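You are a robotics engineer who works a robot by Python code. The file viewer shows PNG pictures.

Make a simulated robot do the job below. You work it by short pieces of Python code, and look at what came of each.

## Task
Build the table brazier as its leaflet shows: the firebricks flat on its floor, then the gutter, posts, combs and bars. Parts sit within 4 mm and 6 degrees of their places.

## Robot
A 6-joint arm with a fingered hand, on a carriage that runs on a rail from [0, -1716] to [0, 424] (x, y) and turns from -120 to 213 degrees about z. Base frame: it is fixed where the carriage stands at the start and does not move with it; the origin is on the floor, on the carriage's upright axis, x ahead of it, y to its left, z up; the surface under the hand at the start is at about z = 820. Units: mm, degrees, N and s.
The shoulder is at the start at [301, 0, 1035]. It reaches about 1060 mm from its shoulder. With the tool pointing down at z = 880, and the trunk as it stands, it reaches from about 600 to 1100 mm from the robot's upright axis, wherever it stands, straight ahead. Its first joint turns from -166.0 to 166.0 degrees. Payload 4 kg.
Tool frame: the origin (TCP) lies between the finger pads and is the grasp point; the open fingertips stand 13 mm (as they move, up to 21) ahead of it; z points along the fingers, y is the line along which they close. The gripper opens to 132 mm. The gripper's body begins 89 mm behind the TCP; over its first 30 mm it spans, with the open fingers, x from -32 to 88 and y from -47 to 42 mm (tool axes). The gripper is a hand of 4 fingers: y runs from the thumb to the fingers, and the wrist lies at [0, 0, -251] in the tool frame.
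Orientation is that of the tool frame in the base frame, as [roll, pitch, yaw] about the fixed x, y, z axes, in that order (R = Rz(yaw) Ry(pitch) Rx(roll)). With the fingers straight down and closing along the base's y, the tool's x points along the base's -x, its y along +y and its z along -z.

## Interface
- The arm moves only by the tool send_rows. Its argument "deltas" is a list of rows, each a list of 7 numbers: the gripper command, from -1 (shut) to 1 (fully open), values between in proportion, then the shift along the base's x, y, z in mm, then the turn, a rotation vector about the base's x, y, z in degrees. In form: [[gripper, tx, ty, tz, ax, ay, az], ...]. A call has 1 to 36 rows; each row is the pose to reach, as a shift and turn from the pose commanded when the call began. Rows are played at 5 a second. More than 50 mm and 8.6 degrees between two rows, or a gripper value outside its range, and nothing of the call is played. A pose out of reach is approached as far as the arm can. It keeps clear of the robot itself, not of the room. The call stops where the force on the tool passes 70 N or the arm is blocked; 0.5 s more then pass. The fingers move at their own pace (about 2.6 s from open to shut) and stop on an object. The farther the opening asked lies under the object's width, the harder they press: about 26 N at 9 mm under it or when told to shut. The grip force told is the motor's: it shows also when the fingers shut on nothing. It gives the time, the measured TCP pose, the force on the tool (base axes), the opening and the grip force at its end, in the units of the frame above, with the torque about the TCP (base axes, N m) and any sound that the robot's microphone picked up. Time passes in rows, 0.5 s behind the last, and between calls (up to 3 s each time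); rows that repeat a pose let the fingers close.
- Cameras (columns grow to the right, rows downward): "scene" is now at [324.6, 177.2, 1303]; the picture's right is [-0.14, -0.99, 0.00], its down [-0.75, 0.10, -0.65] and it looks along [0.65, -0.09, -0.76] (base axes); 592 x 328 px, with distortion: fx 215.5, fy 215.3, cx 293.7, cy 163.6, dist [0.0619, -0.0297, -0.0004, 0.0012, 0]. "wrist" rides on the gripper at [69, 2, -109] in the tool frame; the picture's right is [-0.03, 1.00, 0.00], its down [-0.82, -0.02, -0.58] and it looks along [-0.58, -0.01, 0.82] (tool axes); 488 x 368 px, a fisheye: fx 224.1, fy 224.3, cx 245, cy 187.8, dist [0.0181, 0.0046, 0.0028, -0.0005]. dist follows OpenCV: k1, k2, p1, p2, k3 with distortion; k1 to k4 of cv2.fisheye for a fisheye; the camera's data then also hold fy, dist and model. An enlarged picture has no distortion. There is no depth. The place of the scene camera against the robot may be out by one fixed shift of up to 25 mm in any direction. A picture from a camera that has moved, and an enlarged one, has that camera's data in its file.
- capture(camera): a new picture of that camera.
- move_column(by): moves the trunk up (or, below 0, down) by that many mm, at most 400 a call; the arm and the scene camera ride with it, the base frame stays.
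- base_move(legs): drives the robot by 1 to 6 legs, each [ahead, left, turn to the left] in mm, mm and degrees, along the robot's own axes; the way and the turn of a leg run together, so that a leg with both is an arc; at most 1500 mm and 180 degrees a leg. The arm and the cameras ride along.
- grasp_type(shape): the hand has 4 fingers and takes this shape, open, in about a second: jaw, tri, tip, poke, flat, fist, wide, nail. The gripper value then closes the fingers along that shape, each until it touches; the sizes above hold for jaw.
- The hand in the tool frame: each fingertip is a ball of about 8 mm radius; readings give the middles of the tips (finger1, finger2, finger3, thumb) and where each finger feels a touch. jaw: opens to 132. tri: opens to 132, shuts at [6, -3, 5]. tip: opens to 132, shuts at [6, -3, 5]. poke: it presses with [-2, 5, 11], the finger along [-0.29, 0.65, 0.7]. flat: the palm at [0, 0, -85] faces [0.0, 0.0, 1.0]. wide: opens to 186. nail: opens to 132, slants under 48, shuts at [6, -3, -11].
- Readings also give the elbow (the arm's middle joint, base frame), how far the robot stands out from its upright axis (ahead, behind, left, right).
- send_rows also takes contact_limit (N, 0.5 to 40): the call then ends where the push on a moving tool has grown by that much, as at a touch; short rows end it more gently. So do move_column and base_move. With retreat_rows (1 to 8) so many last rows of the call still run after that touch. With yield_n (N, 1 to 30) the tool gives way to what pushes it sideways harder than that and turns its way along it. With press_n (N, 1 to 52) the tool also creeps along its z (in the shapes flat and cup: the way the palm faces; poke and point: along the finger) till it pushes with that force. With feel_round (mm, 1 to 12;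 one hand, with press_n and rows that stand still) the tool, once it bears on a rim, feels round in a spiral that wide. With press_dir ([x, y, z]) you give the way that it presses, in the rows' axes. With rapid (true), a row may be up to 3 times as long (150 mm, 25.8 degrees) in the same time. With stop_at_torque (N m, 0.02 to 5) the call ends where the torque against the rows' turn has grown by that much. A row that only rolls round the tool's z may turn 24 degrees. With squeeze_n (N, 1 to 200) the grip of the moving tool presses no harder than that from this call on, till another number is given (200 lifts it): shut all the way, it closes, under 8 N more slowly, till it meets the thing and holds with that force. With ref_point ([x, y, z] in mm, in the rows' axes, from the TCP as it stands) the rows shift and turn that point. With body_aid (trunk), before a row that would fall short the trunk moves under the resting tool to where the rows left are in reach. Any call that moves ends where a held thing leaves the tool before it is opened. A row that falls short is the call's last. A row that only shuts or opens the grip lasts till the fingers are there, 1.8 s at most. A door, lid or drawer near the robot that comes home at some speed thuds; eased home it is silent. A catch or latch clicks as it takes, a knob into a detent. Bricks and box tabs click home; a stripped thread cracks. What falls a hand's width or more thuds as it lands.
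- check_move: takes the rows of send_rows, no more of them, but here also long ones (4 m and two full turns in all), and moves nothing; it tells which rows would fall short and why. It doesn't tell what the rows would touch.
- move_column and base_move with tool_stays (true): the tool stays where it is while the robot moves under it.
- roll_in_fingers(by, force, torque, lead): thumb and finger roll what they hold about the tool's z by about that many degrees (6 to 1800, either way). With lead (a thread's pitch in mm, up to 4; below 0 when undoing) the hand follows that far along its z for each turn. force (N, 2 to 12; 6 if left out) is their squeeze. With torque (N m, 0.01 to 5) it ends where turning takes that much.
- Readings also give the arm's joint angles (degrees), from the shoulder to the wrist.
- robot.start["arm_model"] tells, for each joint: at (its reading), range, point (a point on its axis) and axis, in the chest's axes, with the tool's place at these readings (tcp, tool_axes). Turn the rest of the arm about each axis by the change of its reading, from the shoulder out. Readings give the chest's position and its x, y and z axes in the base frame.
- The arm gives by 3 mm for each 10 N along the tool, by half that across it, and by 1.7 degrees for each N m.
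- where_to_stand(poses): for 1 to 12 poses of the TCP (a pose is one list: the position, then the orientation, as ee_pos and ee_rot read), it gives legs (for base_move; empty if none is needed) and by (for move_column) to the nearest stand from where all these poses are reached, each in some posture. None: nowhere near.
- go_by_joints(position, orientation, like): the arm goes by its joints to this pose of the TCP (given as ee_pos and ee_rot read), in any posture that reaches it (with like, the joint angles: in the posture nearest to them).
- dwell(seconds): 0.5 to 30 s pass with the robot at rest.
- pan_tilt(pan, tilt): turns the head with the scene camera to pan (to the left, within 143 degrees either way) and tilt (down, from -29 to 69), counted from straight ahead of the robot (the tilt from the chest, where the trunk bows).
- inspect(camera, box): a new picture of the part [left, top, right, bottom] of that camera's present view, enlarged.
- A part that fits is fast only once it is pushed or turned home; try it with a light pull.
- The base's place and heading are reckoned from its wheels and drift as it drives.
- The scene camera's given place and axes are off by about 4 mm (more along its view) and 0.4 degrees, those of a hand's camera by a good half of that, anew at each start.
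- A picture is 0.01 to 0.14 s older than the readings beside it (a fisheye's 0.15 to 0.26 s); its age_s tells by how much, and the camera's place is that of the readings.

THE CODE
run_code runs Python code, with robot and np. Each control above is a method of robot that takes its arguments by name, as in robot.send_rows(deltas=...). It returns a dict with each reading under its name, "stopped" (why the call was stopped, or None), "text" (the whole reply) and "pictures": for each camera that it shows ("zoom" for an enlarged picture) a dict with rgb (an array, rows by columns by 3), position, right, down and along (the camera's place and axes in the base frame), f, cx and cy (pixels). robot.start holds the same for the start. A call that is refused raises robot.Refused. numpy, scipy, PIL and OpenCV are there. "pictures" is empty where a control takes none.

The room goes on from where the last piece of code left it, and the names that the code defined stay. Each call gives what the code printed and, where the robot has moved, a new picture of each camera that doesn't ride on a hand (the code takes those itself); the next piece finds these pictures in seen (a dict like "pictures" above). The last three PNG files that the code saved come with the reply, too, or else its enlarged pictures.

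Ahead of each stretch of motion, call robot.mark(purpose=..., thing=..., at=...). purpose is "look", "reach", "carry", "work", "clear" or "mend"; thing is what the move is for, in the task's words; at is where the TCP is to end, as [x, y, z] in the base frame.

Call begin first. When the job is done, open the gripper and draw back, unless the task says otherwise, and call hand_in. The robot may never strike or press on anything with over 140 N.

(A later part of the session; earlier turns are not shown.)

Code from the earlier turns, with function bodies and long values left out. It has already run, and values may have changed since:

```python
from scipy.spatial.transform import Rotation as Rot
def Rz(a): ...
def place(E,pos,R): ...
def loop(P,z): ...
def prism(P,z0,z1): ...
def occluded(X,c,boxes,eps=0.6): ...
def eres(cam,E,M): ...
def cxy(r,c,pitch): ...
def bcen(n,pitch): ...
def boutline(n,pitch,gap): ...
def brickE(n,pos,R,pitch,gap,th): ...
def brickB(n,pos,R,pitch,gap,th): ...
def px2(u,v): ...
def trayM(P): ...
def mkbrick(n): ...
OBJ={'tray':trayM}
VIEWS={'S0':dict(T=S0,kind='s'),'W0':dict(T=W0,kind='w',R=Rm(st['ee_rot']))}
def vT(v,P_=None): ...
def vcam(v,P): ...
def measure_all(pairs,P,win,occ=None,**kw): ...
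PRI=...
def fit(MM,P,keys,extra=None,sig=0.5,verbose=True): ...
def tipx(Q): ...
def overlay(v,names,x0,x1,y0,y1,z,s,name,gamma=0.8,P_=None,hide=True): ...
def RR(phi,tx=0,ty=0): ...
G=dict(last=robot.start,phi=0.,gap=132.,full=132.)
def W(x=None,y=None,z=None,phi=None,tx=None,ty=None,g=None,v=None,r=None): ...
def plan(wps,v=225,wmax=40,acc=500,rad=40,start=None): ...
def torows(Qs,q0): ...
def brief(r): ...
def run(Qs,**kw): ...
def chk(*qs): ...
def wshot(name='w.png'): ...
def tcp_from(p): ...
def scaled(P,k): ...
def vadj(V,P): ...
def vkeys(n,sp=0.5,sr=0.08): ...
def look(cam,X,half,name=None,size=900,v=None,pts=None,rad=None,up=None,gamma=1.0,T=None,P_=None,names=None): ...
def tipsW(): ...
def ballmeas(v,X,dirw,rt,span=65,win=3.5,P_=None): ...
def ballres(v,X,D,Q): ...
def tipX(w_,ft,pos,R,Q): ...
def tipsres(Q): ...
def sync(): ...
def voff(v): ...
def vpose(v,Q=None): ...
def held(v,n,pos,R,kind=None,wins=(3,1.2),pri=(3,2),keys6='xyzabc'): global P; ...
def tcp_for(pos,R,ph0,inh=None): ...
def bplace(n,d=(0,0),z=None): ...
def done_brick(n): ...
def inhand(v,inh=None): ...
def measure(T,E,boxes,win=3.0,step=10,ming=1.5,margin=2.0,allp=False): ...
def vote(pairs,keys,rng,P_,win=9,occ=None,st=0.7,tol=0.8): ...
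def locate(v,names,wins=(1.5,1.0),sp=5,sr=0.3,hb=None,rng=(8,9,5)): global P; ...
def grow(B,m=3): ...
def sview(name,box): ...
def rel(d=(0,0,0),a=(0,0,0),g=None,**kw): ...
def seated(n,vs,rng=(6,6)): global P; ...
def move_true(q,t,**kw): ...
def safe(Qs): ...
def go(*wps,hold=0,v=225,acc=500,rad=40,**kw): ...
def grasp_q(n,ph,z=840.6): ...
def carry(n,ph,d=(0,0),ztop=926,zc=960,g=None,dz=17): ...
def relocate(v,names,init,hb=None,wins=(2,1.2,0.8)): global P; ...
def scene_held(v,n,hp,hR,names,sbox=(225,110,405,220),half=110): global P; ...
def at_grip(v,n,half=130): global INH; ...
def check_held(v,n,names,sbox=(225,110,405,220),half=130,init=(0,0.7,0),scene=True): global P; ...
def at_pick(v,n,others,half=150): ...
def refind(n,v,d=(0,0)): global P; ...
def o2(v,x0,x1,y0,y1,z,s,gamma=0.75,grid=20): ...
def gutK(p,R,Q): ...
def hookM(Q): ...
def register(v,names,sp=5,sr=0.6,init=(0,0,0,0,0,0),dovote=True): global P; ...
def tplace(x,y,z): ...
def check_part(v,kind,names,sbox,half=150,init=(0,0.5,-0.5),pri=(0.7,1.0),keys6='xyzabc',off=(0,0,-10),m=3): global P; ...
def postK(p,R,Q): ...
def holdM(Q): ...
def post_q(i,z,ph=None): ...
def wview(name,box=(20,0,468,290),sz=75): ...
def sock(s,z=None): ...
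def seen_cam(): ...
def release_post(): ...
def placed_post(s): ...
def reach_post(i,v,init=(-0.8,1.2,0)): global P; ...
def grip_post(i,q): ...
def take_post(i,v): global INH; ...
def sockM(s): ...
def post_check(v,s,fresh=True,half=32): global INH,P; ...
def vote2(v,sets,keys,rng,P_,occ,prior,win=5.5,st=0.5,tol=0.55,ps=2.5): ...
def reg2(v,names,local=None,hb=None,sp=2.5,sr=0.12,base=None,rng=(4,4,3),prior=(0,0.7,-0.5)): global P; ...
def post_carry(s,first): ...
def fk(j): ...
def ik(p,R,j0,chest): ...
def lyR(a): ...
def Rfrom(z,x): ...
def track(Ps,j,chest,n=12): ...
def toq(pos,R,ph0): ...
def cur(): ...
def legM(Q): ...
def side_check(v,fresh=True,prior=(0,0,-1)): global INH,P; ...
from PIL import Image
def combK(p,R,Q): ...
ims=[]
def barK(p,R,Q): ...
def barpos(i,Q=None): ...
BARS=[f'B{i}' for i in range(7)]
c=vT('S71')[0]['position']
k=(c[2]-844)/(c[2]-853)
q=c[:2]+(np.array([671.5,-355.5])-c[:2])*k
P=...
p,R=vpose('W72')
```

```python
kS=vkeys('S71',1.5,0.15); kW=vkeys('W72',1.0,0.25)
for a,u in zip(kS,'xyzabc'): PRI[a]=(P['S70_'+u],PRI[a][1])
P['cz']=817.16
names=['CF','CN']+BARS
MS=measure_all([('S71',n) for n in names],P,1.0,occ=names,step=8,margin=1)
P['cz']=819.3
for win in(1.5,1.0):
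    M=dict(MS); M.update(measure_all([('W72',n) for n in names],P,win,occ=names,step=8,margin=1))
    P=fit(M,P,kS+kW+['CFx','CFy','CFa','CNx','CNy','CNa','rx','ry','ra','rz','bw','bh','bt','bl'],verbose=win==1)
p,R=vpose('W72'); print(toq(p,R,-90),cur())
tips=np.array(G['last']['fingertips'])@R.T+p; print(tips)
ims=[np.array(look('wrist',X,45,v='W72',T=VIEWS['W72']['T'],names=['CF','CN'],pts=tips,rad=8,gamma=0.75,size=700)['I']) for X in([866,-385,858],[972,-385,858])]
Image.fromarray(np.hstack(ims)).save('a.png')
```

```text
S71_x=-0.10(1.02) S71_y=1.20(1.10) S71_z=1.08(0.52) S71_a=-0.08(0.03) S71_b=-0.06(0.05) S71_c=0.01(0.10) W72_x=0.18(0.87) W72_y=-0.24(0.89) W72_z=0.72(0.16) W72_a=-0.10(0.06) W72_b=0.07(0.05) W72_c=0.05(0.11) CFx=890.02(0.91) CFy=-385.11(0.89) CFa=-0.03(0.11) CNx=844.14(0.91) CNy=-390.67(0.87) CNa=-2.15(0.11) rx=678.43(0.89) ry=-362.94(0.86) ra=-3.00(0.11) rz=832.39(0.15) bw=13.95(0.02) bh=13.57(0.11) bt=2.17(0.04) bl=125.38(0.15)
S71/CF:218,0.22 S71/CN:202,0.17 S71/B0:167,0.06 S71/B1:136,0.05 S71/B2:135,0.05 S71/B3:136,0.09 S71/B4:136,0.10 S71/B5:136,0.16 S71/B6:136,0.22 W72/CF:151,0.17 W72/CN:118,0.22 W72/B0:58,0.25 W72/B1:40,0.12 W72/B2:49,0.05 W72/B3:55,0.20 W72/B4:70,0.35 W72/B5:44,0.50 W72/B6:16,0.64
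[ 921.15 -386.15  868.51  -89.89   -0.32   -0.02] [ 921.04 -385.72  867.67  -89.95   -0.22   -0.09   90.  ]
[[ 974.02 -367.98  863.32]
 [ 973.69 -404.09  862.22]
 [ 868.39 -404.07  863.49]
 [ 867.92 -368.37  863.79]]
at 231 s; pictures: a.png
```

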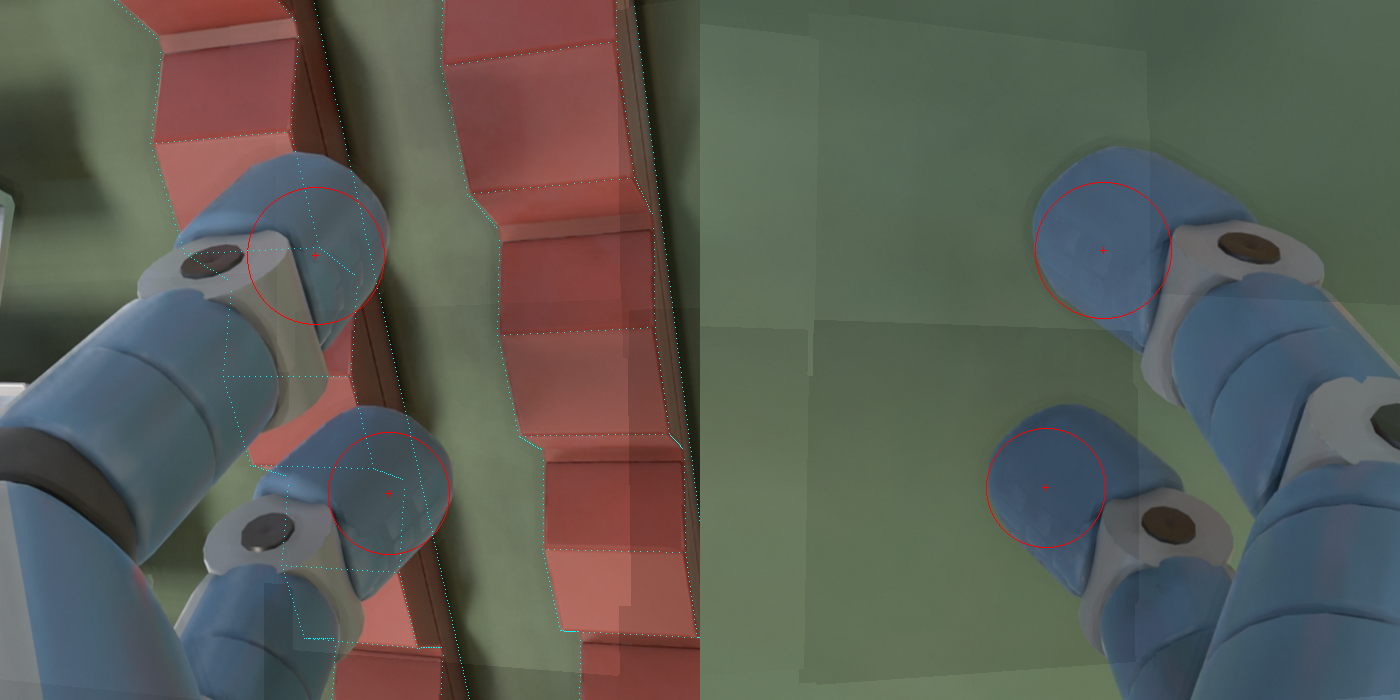

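```python
q=toq(*vpose('W72'),-90)
go(move_true(q,[922.6,-385.1,848,-90,0,0]),move_true(q,[922.8,-385.1,841,-90,0,0]),move_true(q,[925.3,-385.1,835.5,-90,0,0]),hold=1,v=60,rad=3,contact_limit=6)
print(tipsW()); print([l for l in G['last']['text'].split('\n') if 'touch' in l])
w=robot.capture(camera='wrist'); Image.fromarray(w['pictures']['wrist']['rgb']).resize((976,736),Image.LANCZOS).save('w.png')
```

```text
t=232.5 q=[ 923.2 -386.6  834.4  -90.4    0.4    0.1] F=[-0.6, -0.8, -0.2] T=[0.02, -0.01, -0.04] gap=88.0 grip=0.1 | stop: None | joints allow a turn about the tool's z of: [190.0, -150.0]
[[ 976.22 -368.83  829.33]
 [ 975.56 -404.92  827.78]
 [ 870.27 -404.    829.27]
 [ 870.12 -368.3   830.02]]
[]
at 233 s; pictures: scene, w.png
```

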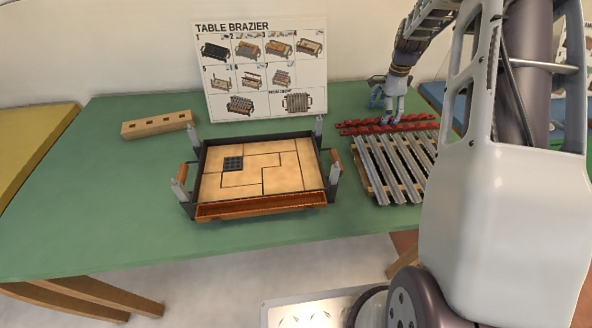

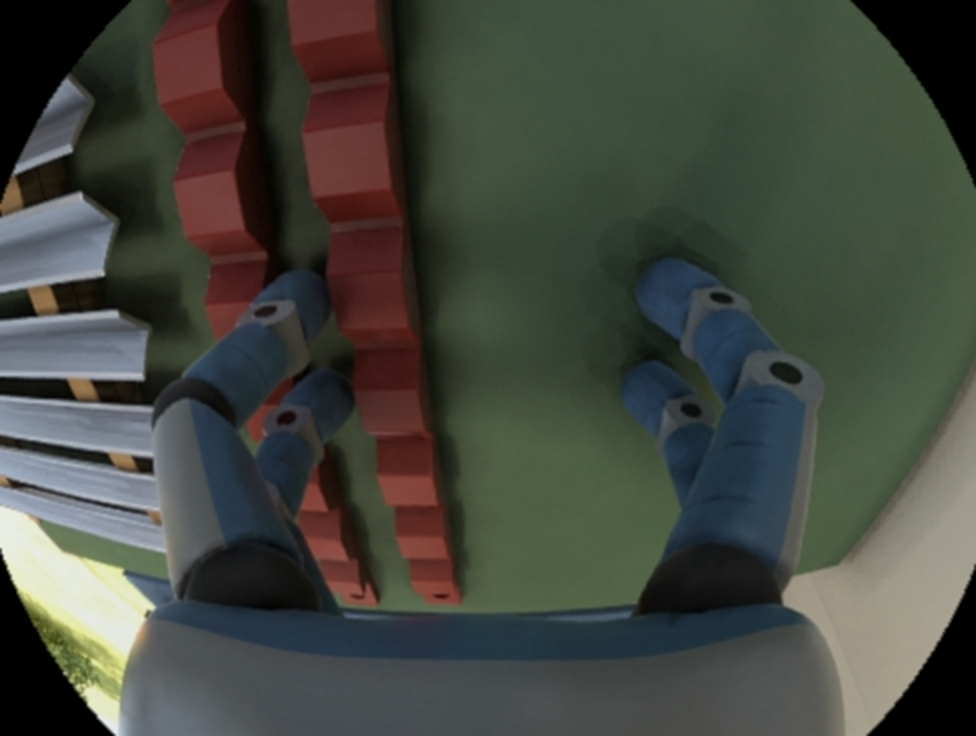

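```python
sync(); c=cur(); print(c)
n=10; Qs=[]
for i in range(1,n+1):
    u=i/n; Qs.append(np.r_[c[0]+(899-c[0])*u,c[1]+1.3*u,c[2]+0.6*u,c[3]+(-90-c[3])*u,c[4]*(1-u),c[5]*(1-u),90-70*u])
Qs+= [np.r_[Qs[-1][:6],10],np.r_[Qs[-1][:6],0],np.r_[Qs[-1][:6],0]]
r=run(np.array(Qs),squeeze_n=22)
print(tipsW()); print([l for l in r['text'].split('\n') if 'touch' in l])
w=robot.capture(camera='wrist'); Image.fromarray(w['pictures']['wrist']['rgb']).resize((976,736),Image.LANCZOS).save('w.png')
```

```text
[ 923.73 -388.09  835.71  -90.38    0.32   -0.09   90.  ]
t=235.7 q=[ 898.9 -386.   836.5  -89.9   -0.3    0.1] F=[1.6, -1.1, 0.8] T=[-0.01, 0.01, -0.01] gap=53.8 grip=9.2 | stop: None | mean force: [0.82, 0.19, 0.63] ; touch: [[18.2, 1.0, 5.4], [-17.0, 5.1, 10.8], -, -] ; joints allow a turn about the tool's z of: [190.0, -150.0]
[[ 907.86 -368.32  830.59]
 [ 908.42 -404.61  830.58]
 [ 849.72 -405.01  831.58]
 [ 847.56 -368.52  831.2 ]]
['touch: [[18.2, 1.0, 5.4], [-17.0, 5.1, 10.8], -, -]']
at 236 s; pictures: scene, w.png
```

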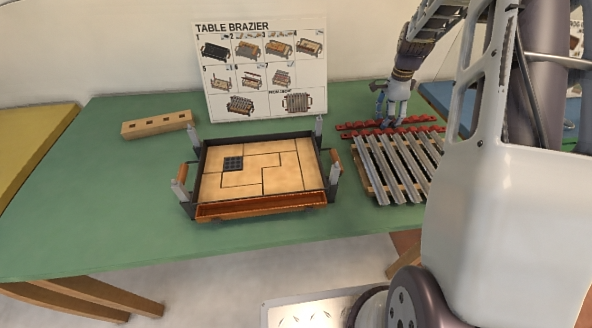

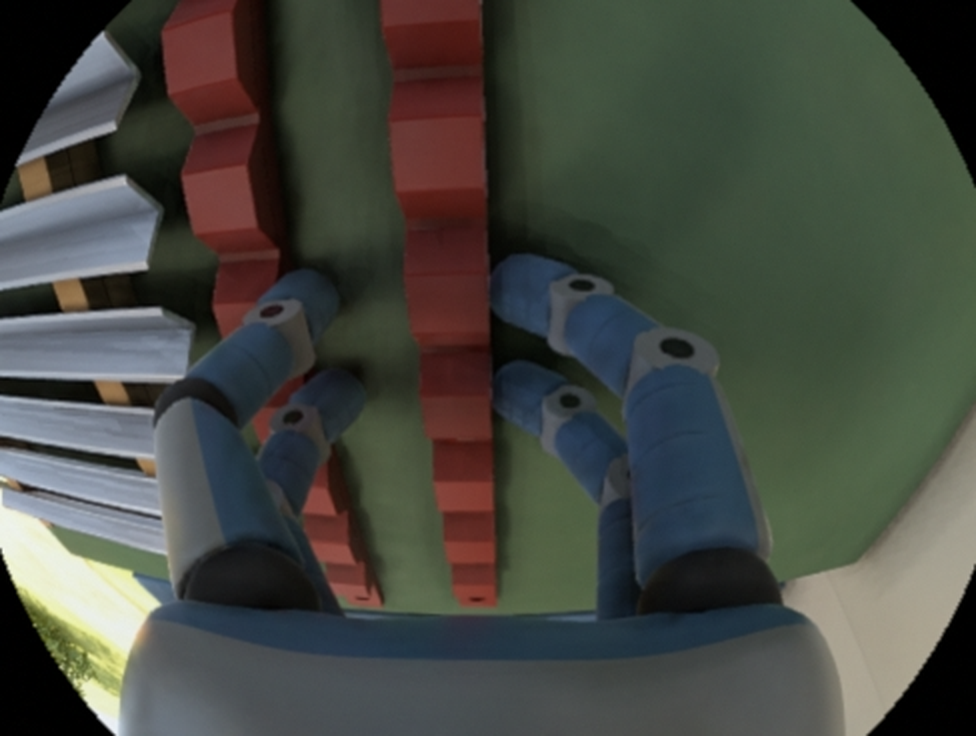

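```python
print(G['last']['text'])
sync(); wview('W73'); 
reg2('W73',BARS[:6],rng=(3,3,3),prior=(0,0,0.5))
p,R=vpose('W73'); print(toq(p,R,-90),cur())
P0=dict(P)
P['CNx']-=18; P['CFx']-=1
P=vote('W73',['CN'],['CNx','CNa'],(6,2),P) if False else P
ims=[np.array(look('wrist',[860,-375,830],110,v='W73',T=VIEWS['W73']['T'],names=['CF','CN']+BARS,gamma=0.75,size=800)['I'])]
T=sview('S73',(320,100,450,160)); vkeys('S73')
for a in 'xyzabc': P['S73_'+a]=P['S71_'+a]
overlay('S73',['CF','CN']+BARS,770,930,-590,-180,827,2.8,'b.png')
Image.fromarray(np.hstack(ims)).save('a.png')
```

```text
time: 235.7
ee_pos: [898.9, -386.0, 836.5]
ee_rot: [-179.9, 0.3, 90.1]
wrist_force: [1.6, -1.1, 0.8]
mean force: [0.82, 0.19, 0.63]
wrist_torque: [-0.01, 0.01, -0.01]
finger_gap: 53.8
grip_force: 9.2
shape: jaw
fingertips: [[17.7, 9.0, 5.8], [-18.6, 9.5, 6.0], [-18.9, -49.2, 5.1], [17.6, -51.3, 5.3]]
touch: [[18.2, 1.0, 5.4], [-17.0, 5.1, 10.8], -, -]
joint angles: [21.6, 45.9, 0.0, 84.7, -0.3, 49.4, -21.7]
elbow: [610.7, -271.8, 1300.8]
joints allow a turn about the tool's z of: [190.0, -150.0]
trunk travel left (down, up): [-350.0, 278.0]
robot x, y, heading: [1.3, -140.6, 0.1]
stands out: [960.0, 300.0, 800.0, 1801.0]
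chest position: [300.6, -147.5, 1035.5]
chest axes: [[1.0, -0.0025, 0.0], [0.0025, 1.0, 0.0], [0.0, 0.0, 1.0]]
head pan, tilt: [-7.8, 49.4]
vote [1.5 0.5 2. ] 1606 next 1551 [-1.  1.  2.]
W73_x=1.96(0.27) W73_y=0.85(0.25) W73_z=1.65(0.26) W73_a=-0.17(0.08) W73_b=0.08(0.08) W73_c=-0.10(0.09)
W73/B0:47,0.38 W73/B1:52,0.28 W73/B2:33,0.11 W73/B3:41,0.12 W73/B4:45,0.13 W73/B5:33,0.15
[ 898.35 -385.33  835.86  -89.92   -0.41    0.12] [ 896.66 -385.86  833.99  -89.82   -0.24    0.03    0.  ]
at 236 s; pictures: b.png, a.png
```

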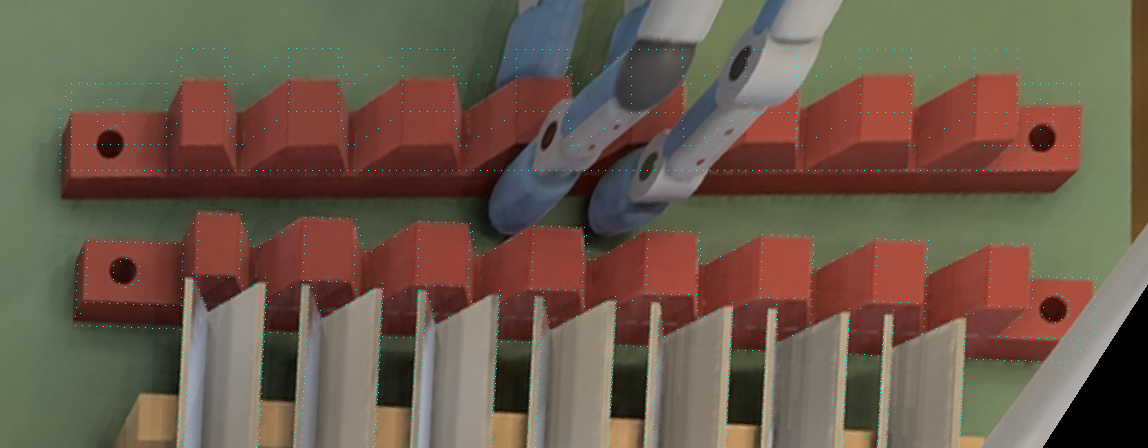

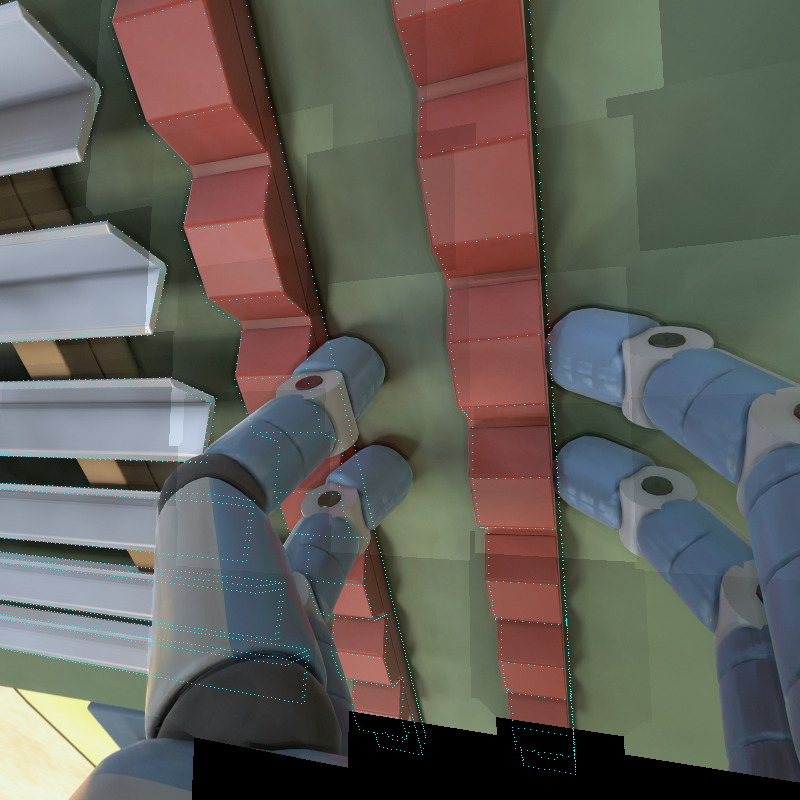

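```python
w=robot.capture(camera='wrist'); print(w['text']); Image.fromarray(w['pictures']['wrist']['rgb']).resize((976,736),Image.LANCZOS).save('w.png')
T=sview('S73',(320,100,450,160)); vkeys('S73')
overlay('S73',['CF','CN']+BARS,770,930,-590,-180,827,2.8,'b.png')
```

```text
taken
at 236 s; pictures: w.png, b.png
```

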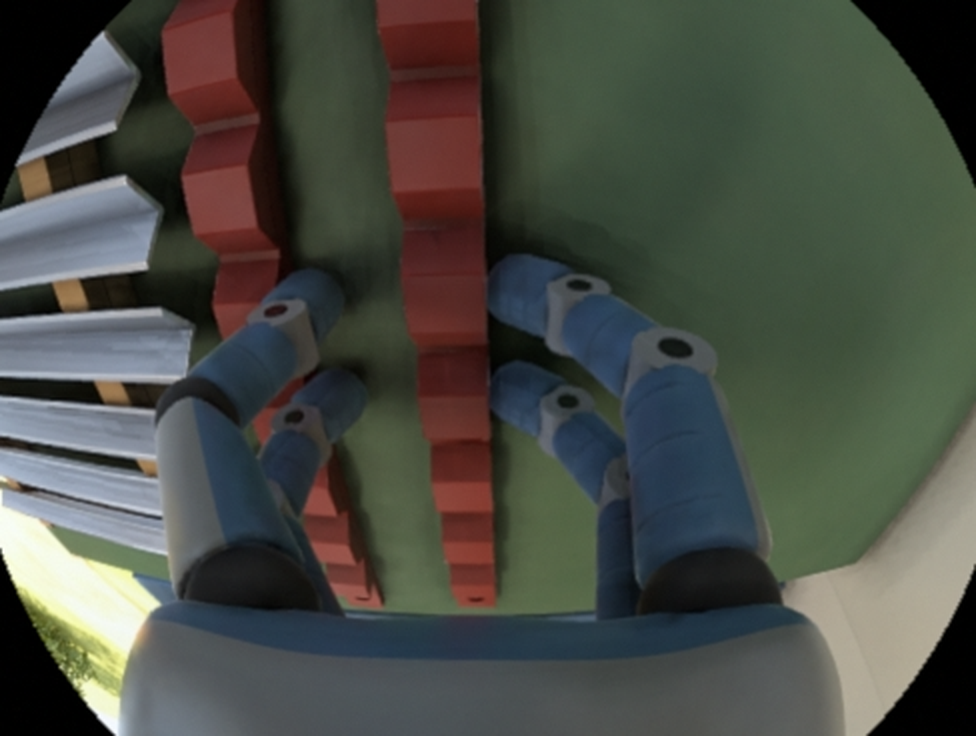

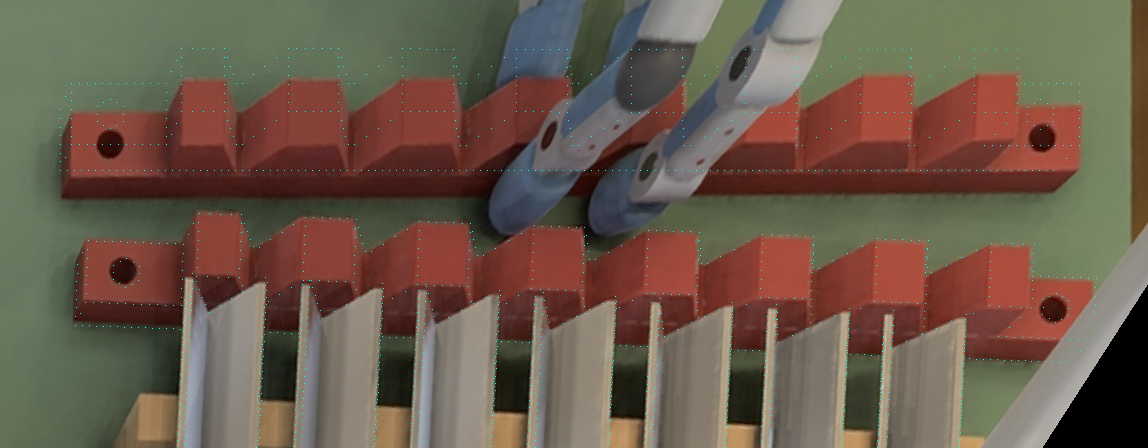

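```python
r=robot.dwell(seconds=1.0); G['last']=r; print(r['text'])
w=robot.capture(camera='wrist'); Image.fromarray(w['pictures']['wrist']['rgb']).resize((976,736),Image.LANCZOS).save('w.png')
T=sview('S73',(320,100,450,160)); vkeys('S73')
overlay('S73',['CF','CN']+BARS,770,930,-590,-180,827,2.8,'b.png')
```

```text
time: 237.0
ee_pos: [897.2, -385.6, 834.9]
ee_rot: [-179.9, 0.3, 90.1]
wrist_force: [-0.6, 0.2, 0.4]
mean force: [-0.61, 0.19, 0.26]
wrist_torque: [0.01, 0.01, -0.04]
finger_gap: 37.5
grip_force: 21.8
shape: jaw
fingertips: [[18.2, -4.2, -1.9], [-17.9, -3.4, -0.6], [-18.2, -35.1, 4.7], [18.5, -36.0, 5.3]]
touch: [[18.1, -9.7, -1.4], [-17.9, -9.3, -0.2], [-18.4, -31.1, 4.4], [17.5, -31.0, 3.9]]
joint angles: [21.6, 45.9, 0.0, 84.8, -0.2, 49.3, -21.6]
elbow: [610.7, -271.8, 1300.8]
trunk travel left (down, up): [-350.0, 278.0]
robot x, y, heading: [1.3, -140.6, 0.1]
stands out: [959.0, 300.0, 800.0, 1801.0]
chest position: [300.6, -147.5, 1035.5]
chest axes: [[1.0, -0.0025, 0.0], [0.0025, 1.0, 0.0], [0.0, 0.0, 1.0]]
head pan, tilt: [-7.8, 49.4]
at 237 s; pictures: scene, w.png, b.png
```

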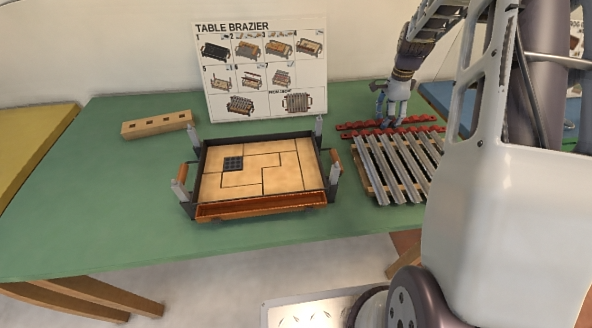

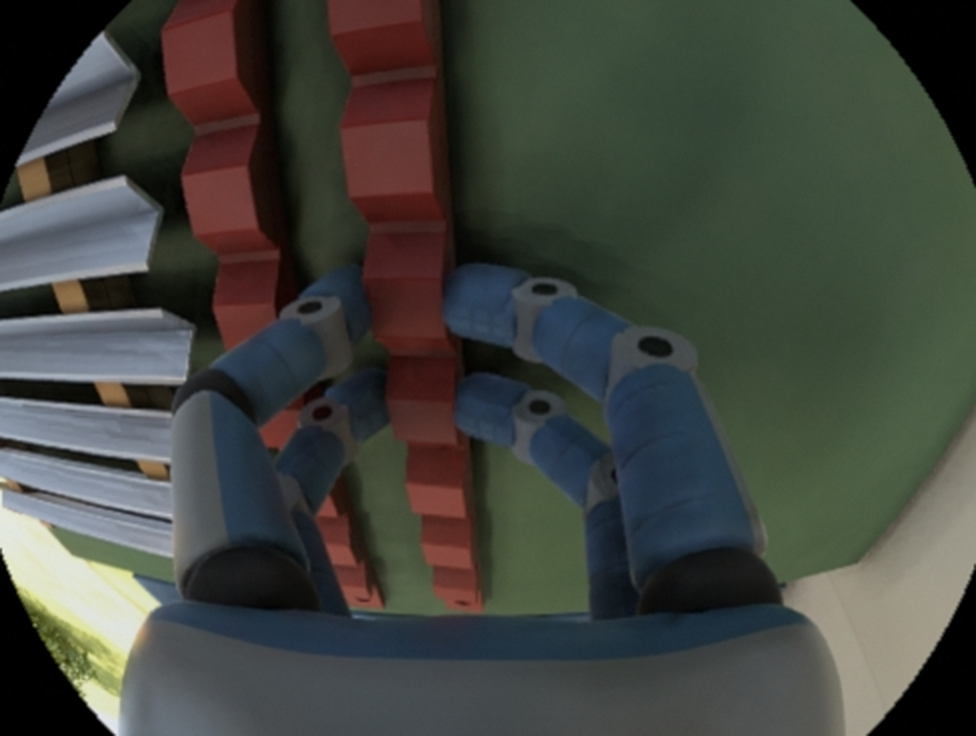

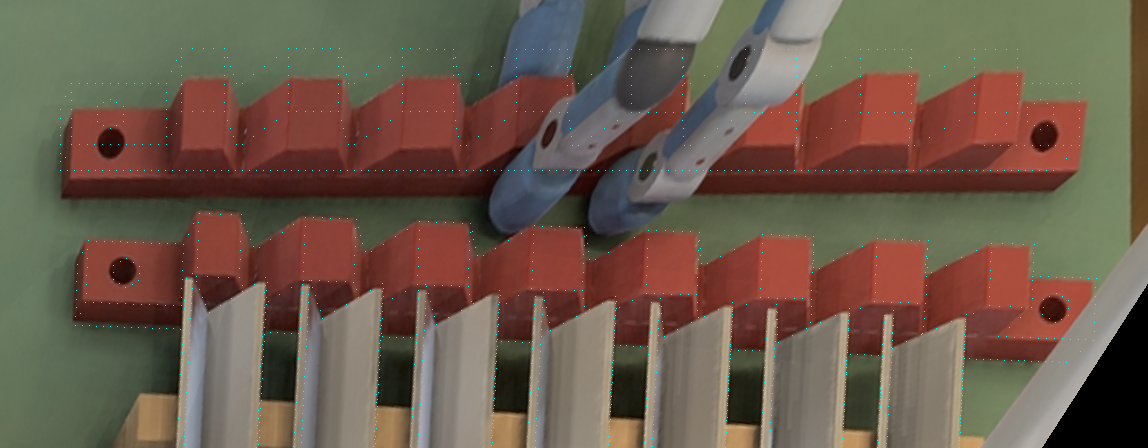

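```python
robot.mark(purpose='mend',thing='comb',at=[891.5,-385.6,835])
c=cur(); Qs=[np.r_[c[0]+d,c[1:6],0] for d in(3,8,12.5,14.5)]
Qs+=[np.r_[c[0]+14.5,c[1:6],52],np.r_[c[0]+12,c[1:6],52]]+[np.r_[c[0]+14.5-d,c[1:6],52] for d in(8,14,18.5,19.7,19.7,19.7)]
r=run(np.array(Qs)); print(r['fingertips'],tipsW()); print([l for l in r['text'].split('\n') if 'touch' in l])
sync(); wview('W74'); reg2('W74',BARS[:6],rng=(3,3,3),prior=(0,0,0.5))
q=toq(*vpose('W74'),-90); print(q,cur())
P['CFx']=float(q[0]); P['CFa']=0.3
for win in(4,2.5,1.2):
    M=measure_all([('W74','CF'),('W74','CN')],P,win,occ=['CF','CN'],step=6,margin=1); P=fit(M,P,['CFx','CFy','CFa','CNx','CNy','CNa'],verbose=win<2)
look('wrist',[875,-375,830],110,'a.png',v='W74',T=VIEWS['W74']['T'],names=['CF','CN']+BARS,gamma=0.75,size=800);
```

```text
t=240.5 q=[ 894.3 -386.3  835.1  -89.9   -0.3    0.1] F=[-0.4, 0.1, -0.1] T=[-0.03, -0.01, -0.02] gap=53.4 grip=0.0 | stop: None | mean force: [0.32, -0.18, 0.27] ; joints allow a turn about the tool's z of: [190.0, -150.0]
[[18.0, 33.8, 5.9], [-18.1, 33.8, 5.3], [-18.7, -33.8, 5.5], [17.8, -34.9, 5.3]] [[ 928.06 -368.27  829.05]
 [ 928.12 -404.37  829.84]
 [ 860.52 -405.09  829.76]
 [ 859.36 -368.59  829.77]]
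[]
vote [0.5 0.5 1. ] 1938 next 1748 [-2.  1.  1.]
W74_x=0.26(0.27) W74_y=0.68(0.24) W74_z=0.37(0.24) W74_a=-0.16(0.08) W74_b=0.09(0.08) W74_c=-0.09(0.09)
W74/B0:53,0.38 W74/B1:56,0.27 W74/B2:36,0.11 W74/B3:46,0.12 W74/B4:45,0.15 W74/B5:34,0.15
[ 894.68 -385.09  835.94  -89.9    -0.46    0.  ] [ 894.71 -385.48  835.37  -89.81   -0.3    -0.09   52.  ]
CFx=893.44(0.06) CFy=-384.80(0.12) CFa=0.73(0.06) CNx=826.09(0.09) CNy=-389.90(0.13) CNa=-2.48(0.06)
W74/CF:111,0.12 W74/CN:88,0.21
at 240 s; pictures: scene, a.png
```

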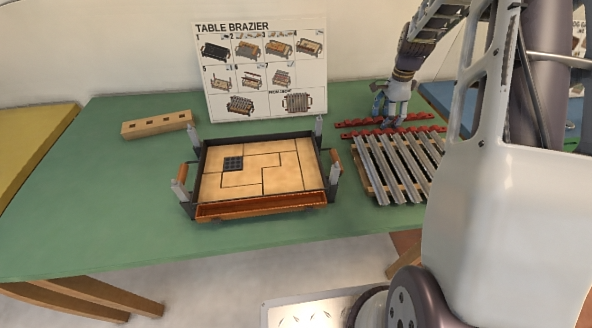

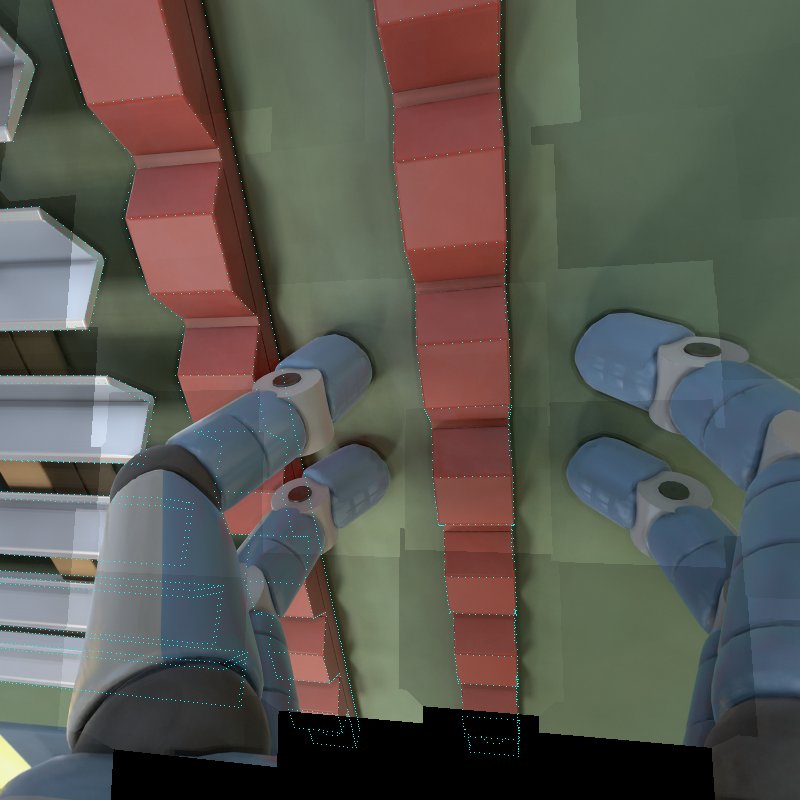

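```python
robot.mark(purpose='reach',thing='comb',at=[893.5,-385,834])
c=cur(); t=c[:6]+np.array([-1.2,0.3,-1.6,0.4,0.3,0])
r=run(np.array([np.r_[t,g] for g in(44,36,28,20,10,0,0,0)]),squeeze_n=22); print(r['fingertips'],tipsW()); print([l for l in r['text'].split('\n') if 'touch' in l])
```

```text
t=242.7 q=[ 891.9 -385.6  833.   -89.4    0.3    0. ] F=[-1.1, 0.5, -0.4] T=[-0.05, 0.02, -0.03] gap=26.9 grip=22.0 | stop: None | mean force: [-0.42, 0.38, -0.08] ; touch: [[18.0, 9.5, 3.2], [-18.0, 9.9, 3.4], [-18.1, -11.7, 3.0], [17.9, -12.2, 3.0]] ; joints allow a turn about the tool's z of: [190.0, -150.0]
[[18.0, 15.0, 3.0], [-18.1, 14.5, 3.1], [-18.0, -17.2, 2.4], [19.3, -16.6, 2.8]] [[ 906.71 -367.43  830.09]
 [ 906.59 -403.53  829.81]
 [ 874.89 -403.77  830.51]
 [ 875.1  -366.46  830.3 ]]
['touch: [[18.0, 9.5, 3.2], [-18.0, 9.9, 3.4], [-18.1, -11.7, 3.0], [17.9, -12.2, 3.0]]']
at 243 s; pictures: scene
```

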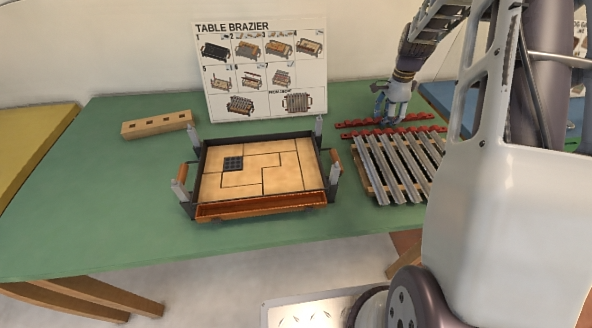

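```python
robot.mark(purpose='carry',thing='comb',at=[604.6,54.9,964])
r=go(rel((0,0,12),v=45),rel((0,0,45)),hold=3,v=90,acc=200); print(r['fingertips']); print([l for l in r['text'].split('\n') if 'touch' in l])
sync(); wview('W75'); vkeys('W75'); p,R=vpose('W75')
hp,hR=held('W75',None,p+R@[0,-1,13.5],Rz(0.6),kind=combK,wins=(3,2,1.0),pri=(3,2))
INH=(R.T@(hp-p),R.T@hR); print(hp,Rot.from_matrix(hR).as_euler('xyz',degrees=True),INH[0])
look('wrist',hp+[0,10,10],150,'a.png',v='W75',T=VIEWS['W75']['T'],names=['h'],gamma=0.75,size=900);
```

```text
t=244.4 q=[ 893.  -384.4  878.9  -89.4    0.3    0. ] F=[1.0, 0.4, -3.3] T=[0.01, -0.02, 0.04] gap=26.9 grip=22.3 | stop: None | mean force: [0.23, 0.09, -3.16] ; touch: [[17.5, 9.9, 2.4], [-18.8, 10.2, 3.4], [-18.0, -12.9, 3.1], [18.2, -11.9, 2.2]] ; joints allow a turn about the tool's z of: [190.0, -150.0]
[[18.0, 15.0, 3.0], [-18.1, 14.5, 3.1], [-18.0, -17.2, 2.4], [19.3, -16.6, 2.8]]
['touch: [[17.5, 9.9, 2.4], [-18.8, 10.2, 3.4], [-18.0, -12.9, 3.1], [18.2, -11.9, 2.2]]']
hx=0.57(0.10) hy=-0.23(0.21) hz=-2.27(0.32) ha=0.63(0.23) hb=-2.43(0.49) hc=0.57(0.05)
W75/h:105,0.14
[ 893.25 -384.45  862.53] [ 0.59 -2.44  1.15] [-0.25 -0.44 15.77]
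at 244 s; pictures: scene, a.png
```

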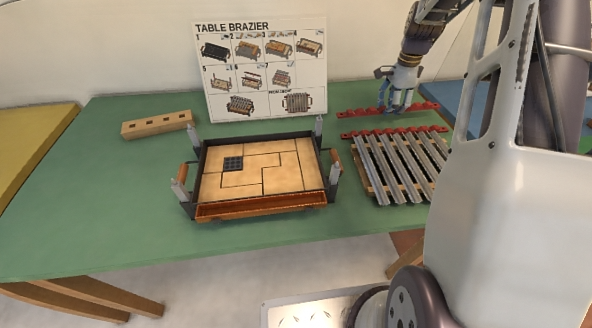

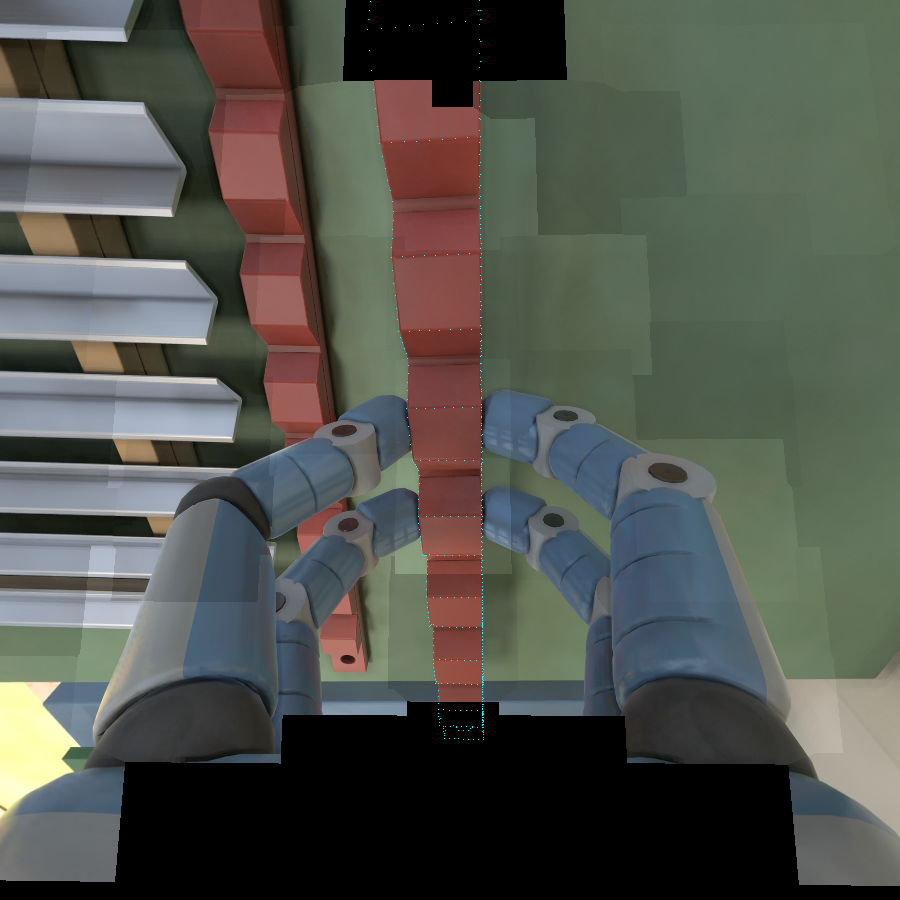

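```python
def pinsK(names):
    def f(Q):
        E=[]
        for n in names:
            x,y,z=Q[n+'x'],Q[n+'y'],Q[n+'z']
        return E,[]
    return f
tgtN=tplace(-85,0,0)[:2]; print(tgtN)
t=tcp_for([*tgtN,980],Rz(P['ba']),-90); print(t)
r=go(W(890,-380,960),W(850,-320,1012),W(t[0]+25,t[1]-40,1012,*t[3:]),W(*t),hold=3,v=150,acc=220,rad=50); print(r['fingertips']); print([l for l in r['text'].split('\n') if 'touch' in l])
```

```text
[604.57  54.95]
[605.66  55.27 995.74 -90.5   -0.26   2.34]
t=249.9 q=[605.5   54.4  994.2  -90.4   -0.18   2.5 ] F=[-0.4, -0.7, -3.3] T=[-0.02, -0.01, 0.02] gap=26.9 grip=21.8 | stop: None | mean force: [-0.14, 0.22, -2.95] ; touch: [[17.8, 10.6, 2.8], [-17.9, 11.0, 3.3], [-18.6, -11.9, 2.8], [17.4, -12.1, 3.6]] ; joints allow a turn about the tool's z of: [140.0, -200.0]
[[18.9, 15.1, 1.1], [-18.1, 14.5, 3.1], [-18.0, -17.2, 2.4], [19.3, -16.6, 2.8]]
['touch: [[17.8, 10.6, 2.8], [-17.9, 11.0, 3.3], [-18.6, -11.9, 2.8], [17.4, -12.1, 3.6]]']
at 250 s; pictures: scene
```

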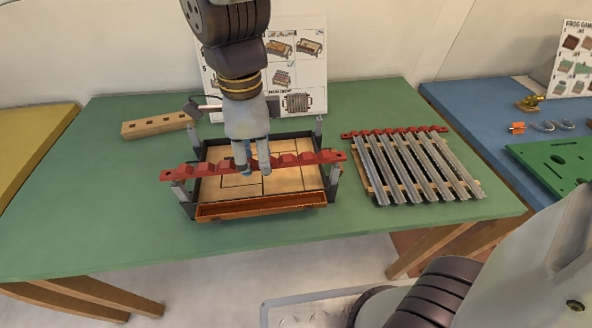

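```python
BR=['I3','I4','V','L','P','S']
def comb_check(v,posts,sbox,ends):
    global P
    sync(); wview(v,box=(20,0,468,330)); vkeys(v); hp,hR=inhand(v)
    reg2(v,['tray']+BR+['gut'],hb=grow(combK(hp,hR,P)[1],3),rng=(4,4,3),prior=(0,0.7,-0.5))
    hp,hR=held(v,None,*inhand(v),kind=combK,pri=(1,1.5),wins=(2,1)); print('wrist:',hp,Rot.from_matrix(hR).as_euler('xyz',degrees=True))
    s='S'+v; sview(s,sbox); 
    reg2(s,['tray']+BR+['gut'],hb=grow(combK(hp,hR,P)[1],8),sp=1.0,sr=0.08,base='S70',rng=None)
    hp,hR=held([v,s],None,hp,hR,kind=combK,pri=(1.5,1),wins=(2.5,1.5,0.9)); print('both:',hp,Rot.from_matrix(hR).as_euler('xyz',degrees=True))
    holes=[hp+hR@[0,sg*166,0] for sg in(-1,1)]; print('holes',np.round(holes,1))
    ims=[np.array(look('scene',X+[0,0,-8],30,v=s,names=['h']+posts,size=600,gamma=0.7,up=(0,0,1))['I']) for X in holes[::-1]]
    Image.fromarray(np.hstack(ims)).save('a.png')
    look('wrist',hp+[0,-60,0],200,'b.png',v=v,T=VIEWS[v]['T'],names=['h','tray']+BR+posts,size=800,gamma=0.7)
    return hp,hR
hp,hR=comb_check('W76',['NR','NL'],(150,130,360,232),None)
```

```text
vote [-1.  -1.  -0.5] 2880 next 2636 [ 0.5 -1.  -2.5]
W76_x=-0.69(0.32) W76_y=-0.61(0.34) W76_z=-0.62(0.20) W76_a=-0.07(0.06) W76_b=0.03(0.08) W76_c=-0.08(0.05)
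W76/tray:133,0.13 W76/I3:46,0.13 W76/V:51,0.21 W76/L:36,0.29 W76/P:11,0.23 W76/S:65,0.14 W76/gut:18,0.26
hx=-0.03(0.09) hy=0.02(0.18) hz=-0.15(0.27) ha=-0.28(0.22) hb=-0.15(0.45) hc=0.17(0.05)
W76/h:110,0.11
wrist: [603.62  54.31 978.63] [-0.28 -0.1   0.08]
SW76_x=0.14(0.18) SW76_y=-0.07(0.41) SW76_z=-0.24(0.28) SW76_a=-0.02(0.04) SW76_b=-0.00(0.03) SW76_c=0.01(0.02)
SW76/tray:236,0.15 SW76/I3:24,0.43 SW76/I4:41,0.31 SW76/V:18,0.27 SW76/L:32,0.06 SW76/P:15,0.23 SW76/S:17,0.35 SW76/gut:199,0.16
hx=-0.10(0.07) hy=0.03(0.06) hz=-0.02(0.08) ha=0.01(0.06) hb=1.03(0.31) hc=-0.02(0.05)
W76/h:112,0.14 SW76/h:210,0.23
both: [603.52  54.33 978.61] [-0.27  0.93  0.06]
holes [[ 603.7 -111.7  979.4]
 [ 603.3  220.4  977.8]]
at 250 s; pictures: a.png, b.png
```

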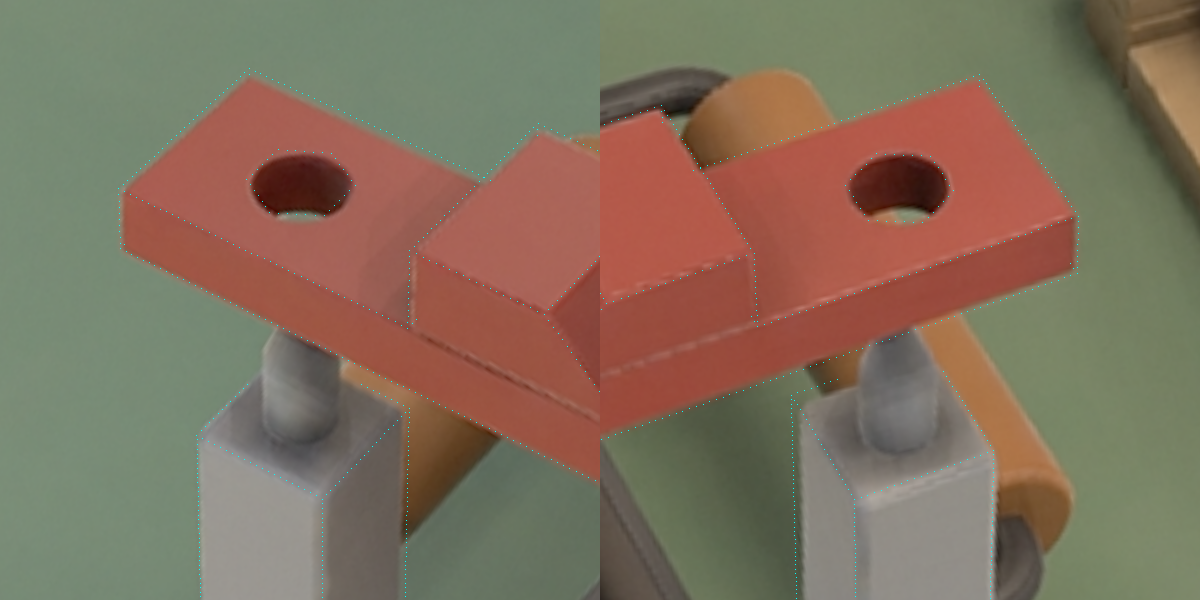

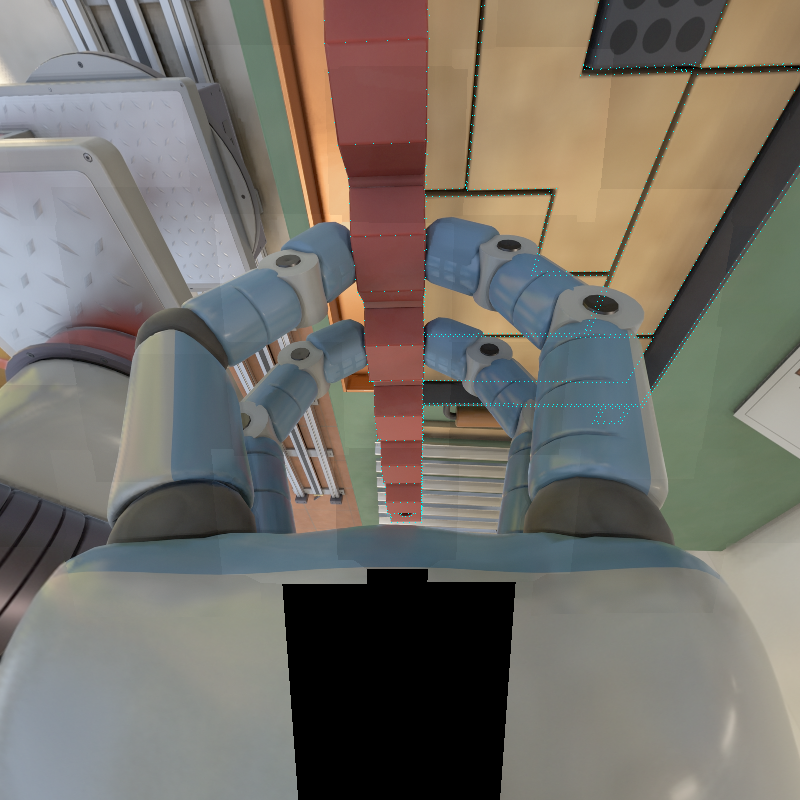

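```python
INH=(vpose('W76')[1].T@(hp-vpose('W76')[0]),vpose('W76')[1].T@hR)
r=go(rel((0.8,0.4,-6),(-0.1,0.2,0)),rel((0.8,0.4,-30),(-0.1,0.2,0)),v=50,rad=3,contact_limit=7); print([l for l in r['text'].split('\n') if 'touch' in l])
ims=[np.array(look('scene',X,30,v='SW76',names=['NR','NL'],size=600,gamma=0.7,up=(0,0,1))['I']) for X in([604.7,220.9,955],[604.4,-111,955])]
Image.fromarray(np.hstack(ims)).save('a.png')
```

```text
t=251.6 q=[605.4   54.7  967.1  -90.9    0.04   2.3 ] F=[0.7, -0.3, 2.6] T=[0.05, -0.04, 0.02] gap=26.9 grip=22.0 | stop: None | touch: [[18.0, 10.6, 3.1], [-18.4, 10.1, 3.2], [-17.7, -12.0, 3.0], [17.7, -11.5, 3.6]] ; joints allow a turn about the tool's z of: [140.0, -200.0]
['touch: [[18.0, 10.6, 3.1], [-18.4, 10.1, 3.2], [-17.7, -12.0, 3.0], [17.7, -11.5, 3.6]]']
at 252 s; pictures: scene, a.png
```

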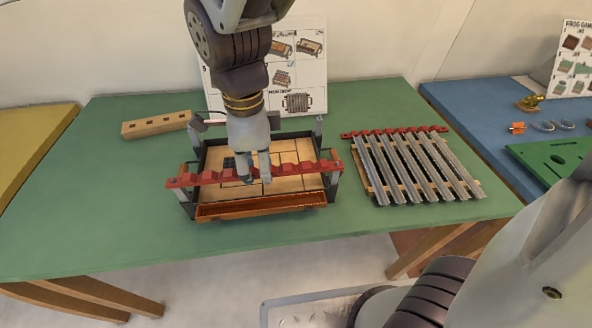

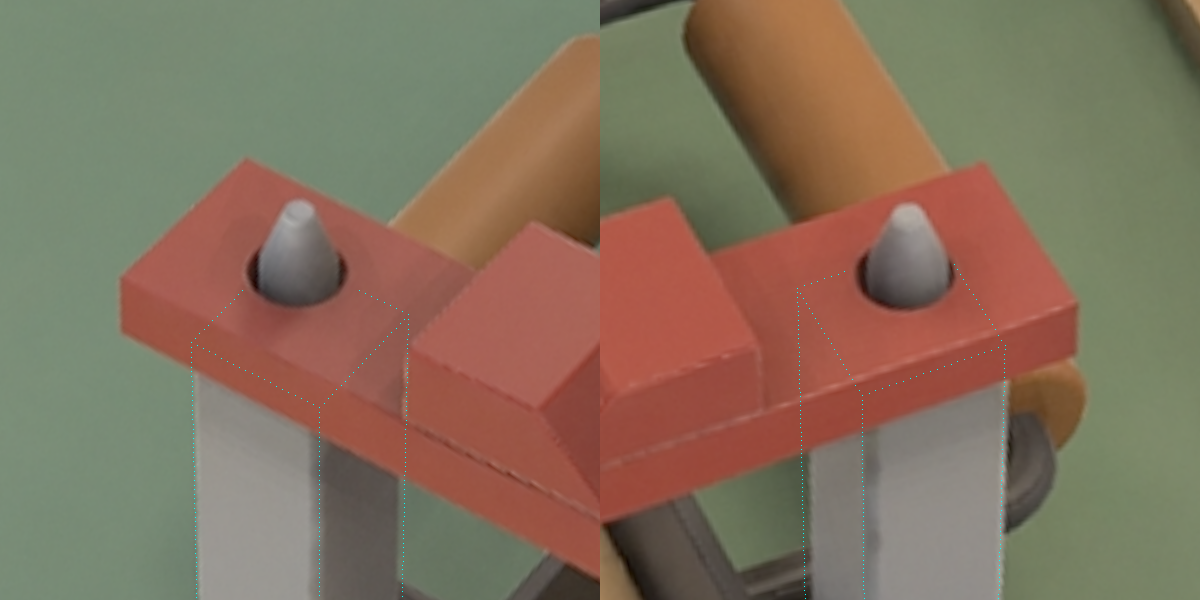

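```python
robot.mark(purpose='clear',thing='comb',at=[605,55,1003])
c=cur(); run(np.array([np.r_[c[:6],g] for g in(30,42)]))
robot.mark(purpose='reach',thing='comb',at=[850.4,-391,850])
go(rel((0,0,22),g=56,v=110),W(625,25,1012,-91,0,0,g=60),W(800,-235,1006,-92.5,0,0),W(850.4,-391,925),W(850.4,-391,868),hold=3)
sync(); wview('W77'); reg2('W77',['CN']+BARS[:6],rng=(4,4,3),prior=(0,0,0.5))
q=toq(*vpose('W77'),-90); print(q,cur()); p,R=vpose('W77'); tips=np.array(G['last']['fingertips'])@R.T+p; print(tips)
look('wrist',[830,-385,835],100,'a.png',v='W77',T=VIEWS['W77']['T'],names=['CN']+BARS,gamma=0.75,size=800);
```

```text
t=254.2 q=[605.3   54.7  967.5  -90.9   -0.16   2.5 ] F=[0.1, 0.1, -0.3] T=[0.0, -0.02, -0.01] gap=41.2 grip=0.0 | stop: None | mean force: [0.07, -0.03, -0.17] ; joints allow a turn about the tool's z of: [140.0, -200.0]
t=258.1 q=[ 850.8  -388.8   866.3   -92.2     0.2    -0.01] F=[0.6, -1.2, -0.2] T=[0.0, 0.03, -0.01] gap=59.3 grip=0.0 | stop: None | mean force: [-0.07, 0.07, -0.1] ; joints allow a turn about the tool's z of: [190.0, -150.0]
vote [-0.5  1.5  0. ] 5469 next 4767 [0.  0.5 2. ]
W77_x=-0.08(0.11) W77_y=1.91(0.14) W77_z=-0.88(0.15) W77_a=-0.25(0.05) W77_b=0.08(0.03) W77_c=-0.06(0.02)
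W77/CN:152,0.13 W77/B0:73,0.25 W77/B1:58,0.09 W77/B2:67,0.08 W77/B3:84,0.13 W77/B4:105,0.20 W77/B5:89,0.14
[ 850.04 -389.53  868.4   -92.27   -0.15   -0.03] [ 850.34 -390.97  868.97  -92.21    0.11   -0.12   60.  ]
[[ 890.02 -373.31  863.78]
 [ 887.71 -408.95  863.08]
 [ 812.55 -406.18  863.92]
 [ 813.47 -370.19  863.32]]
at 258 s; pictures: scene, a.png
```

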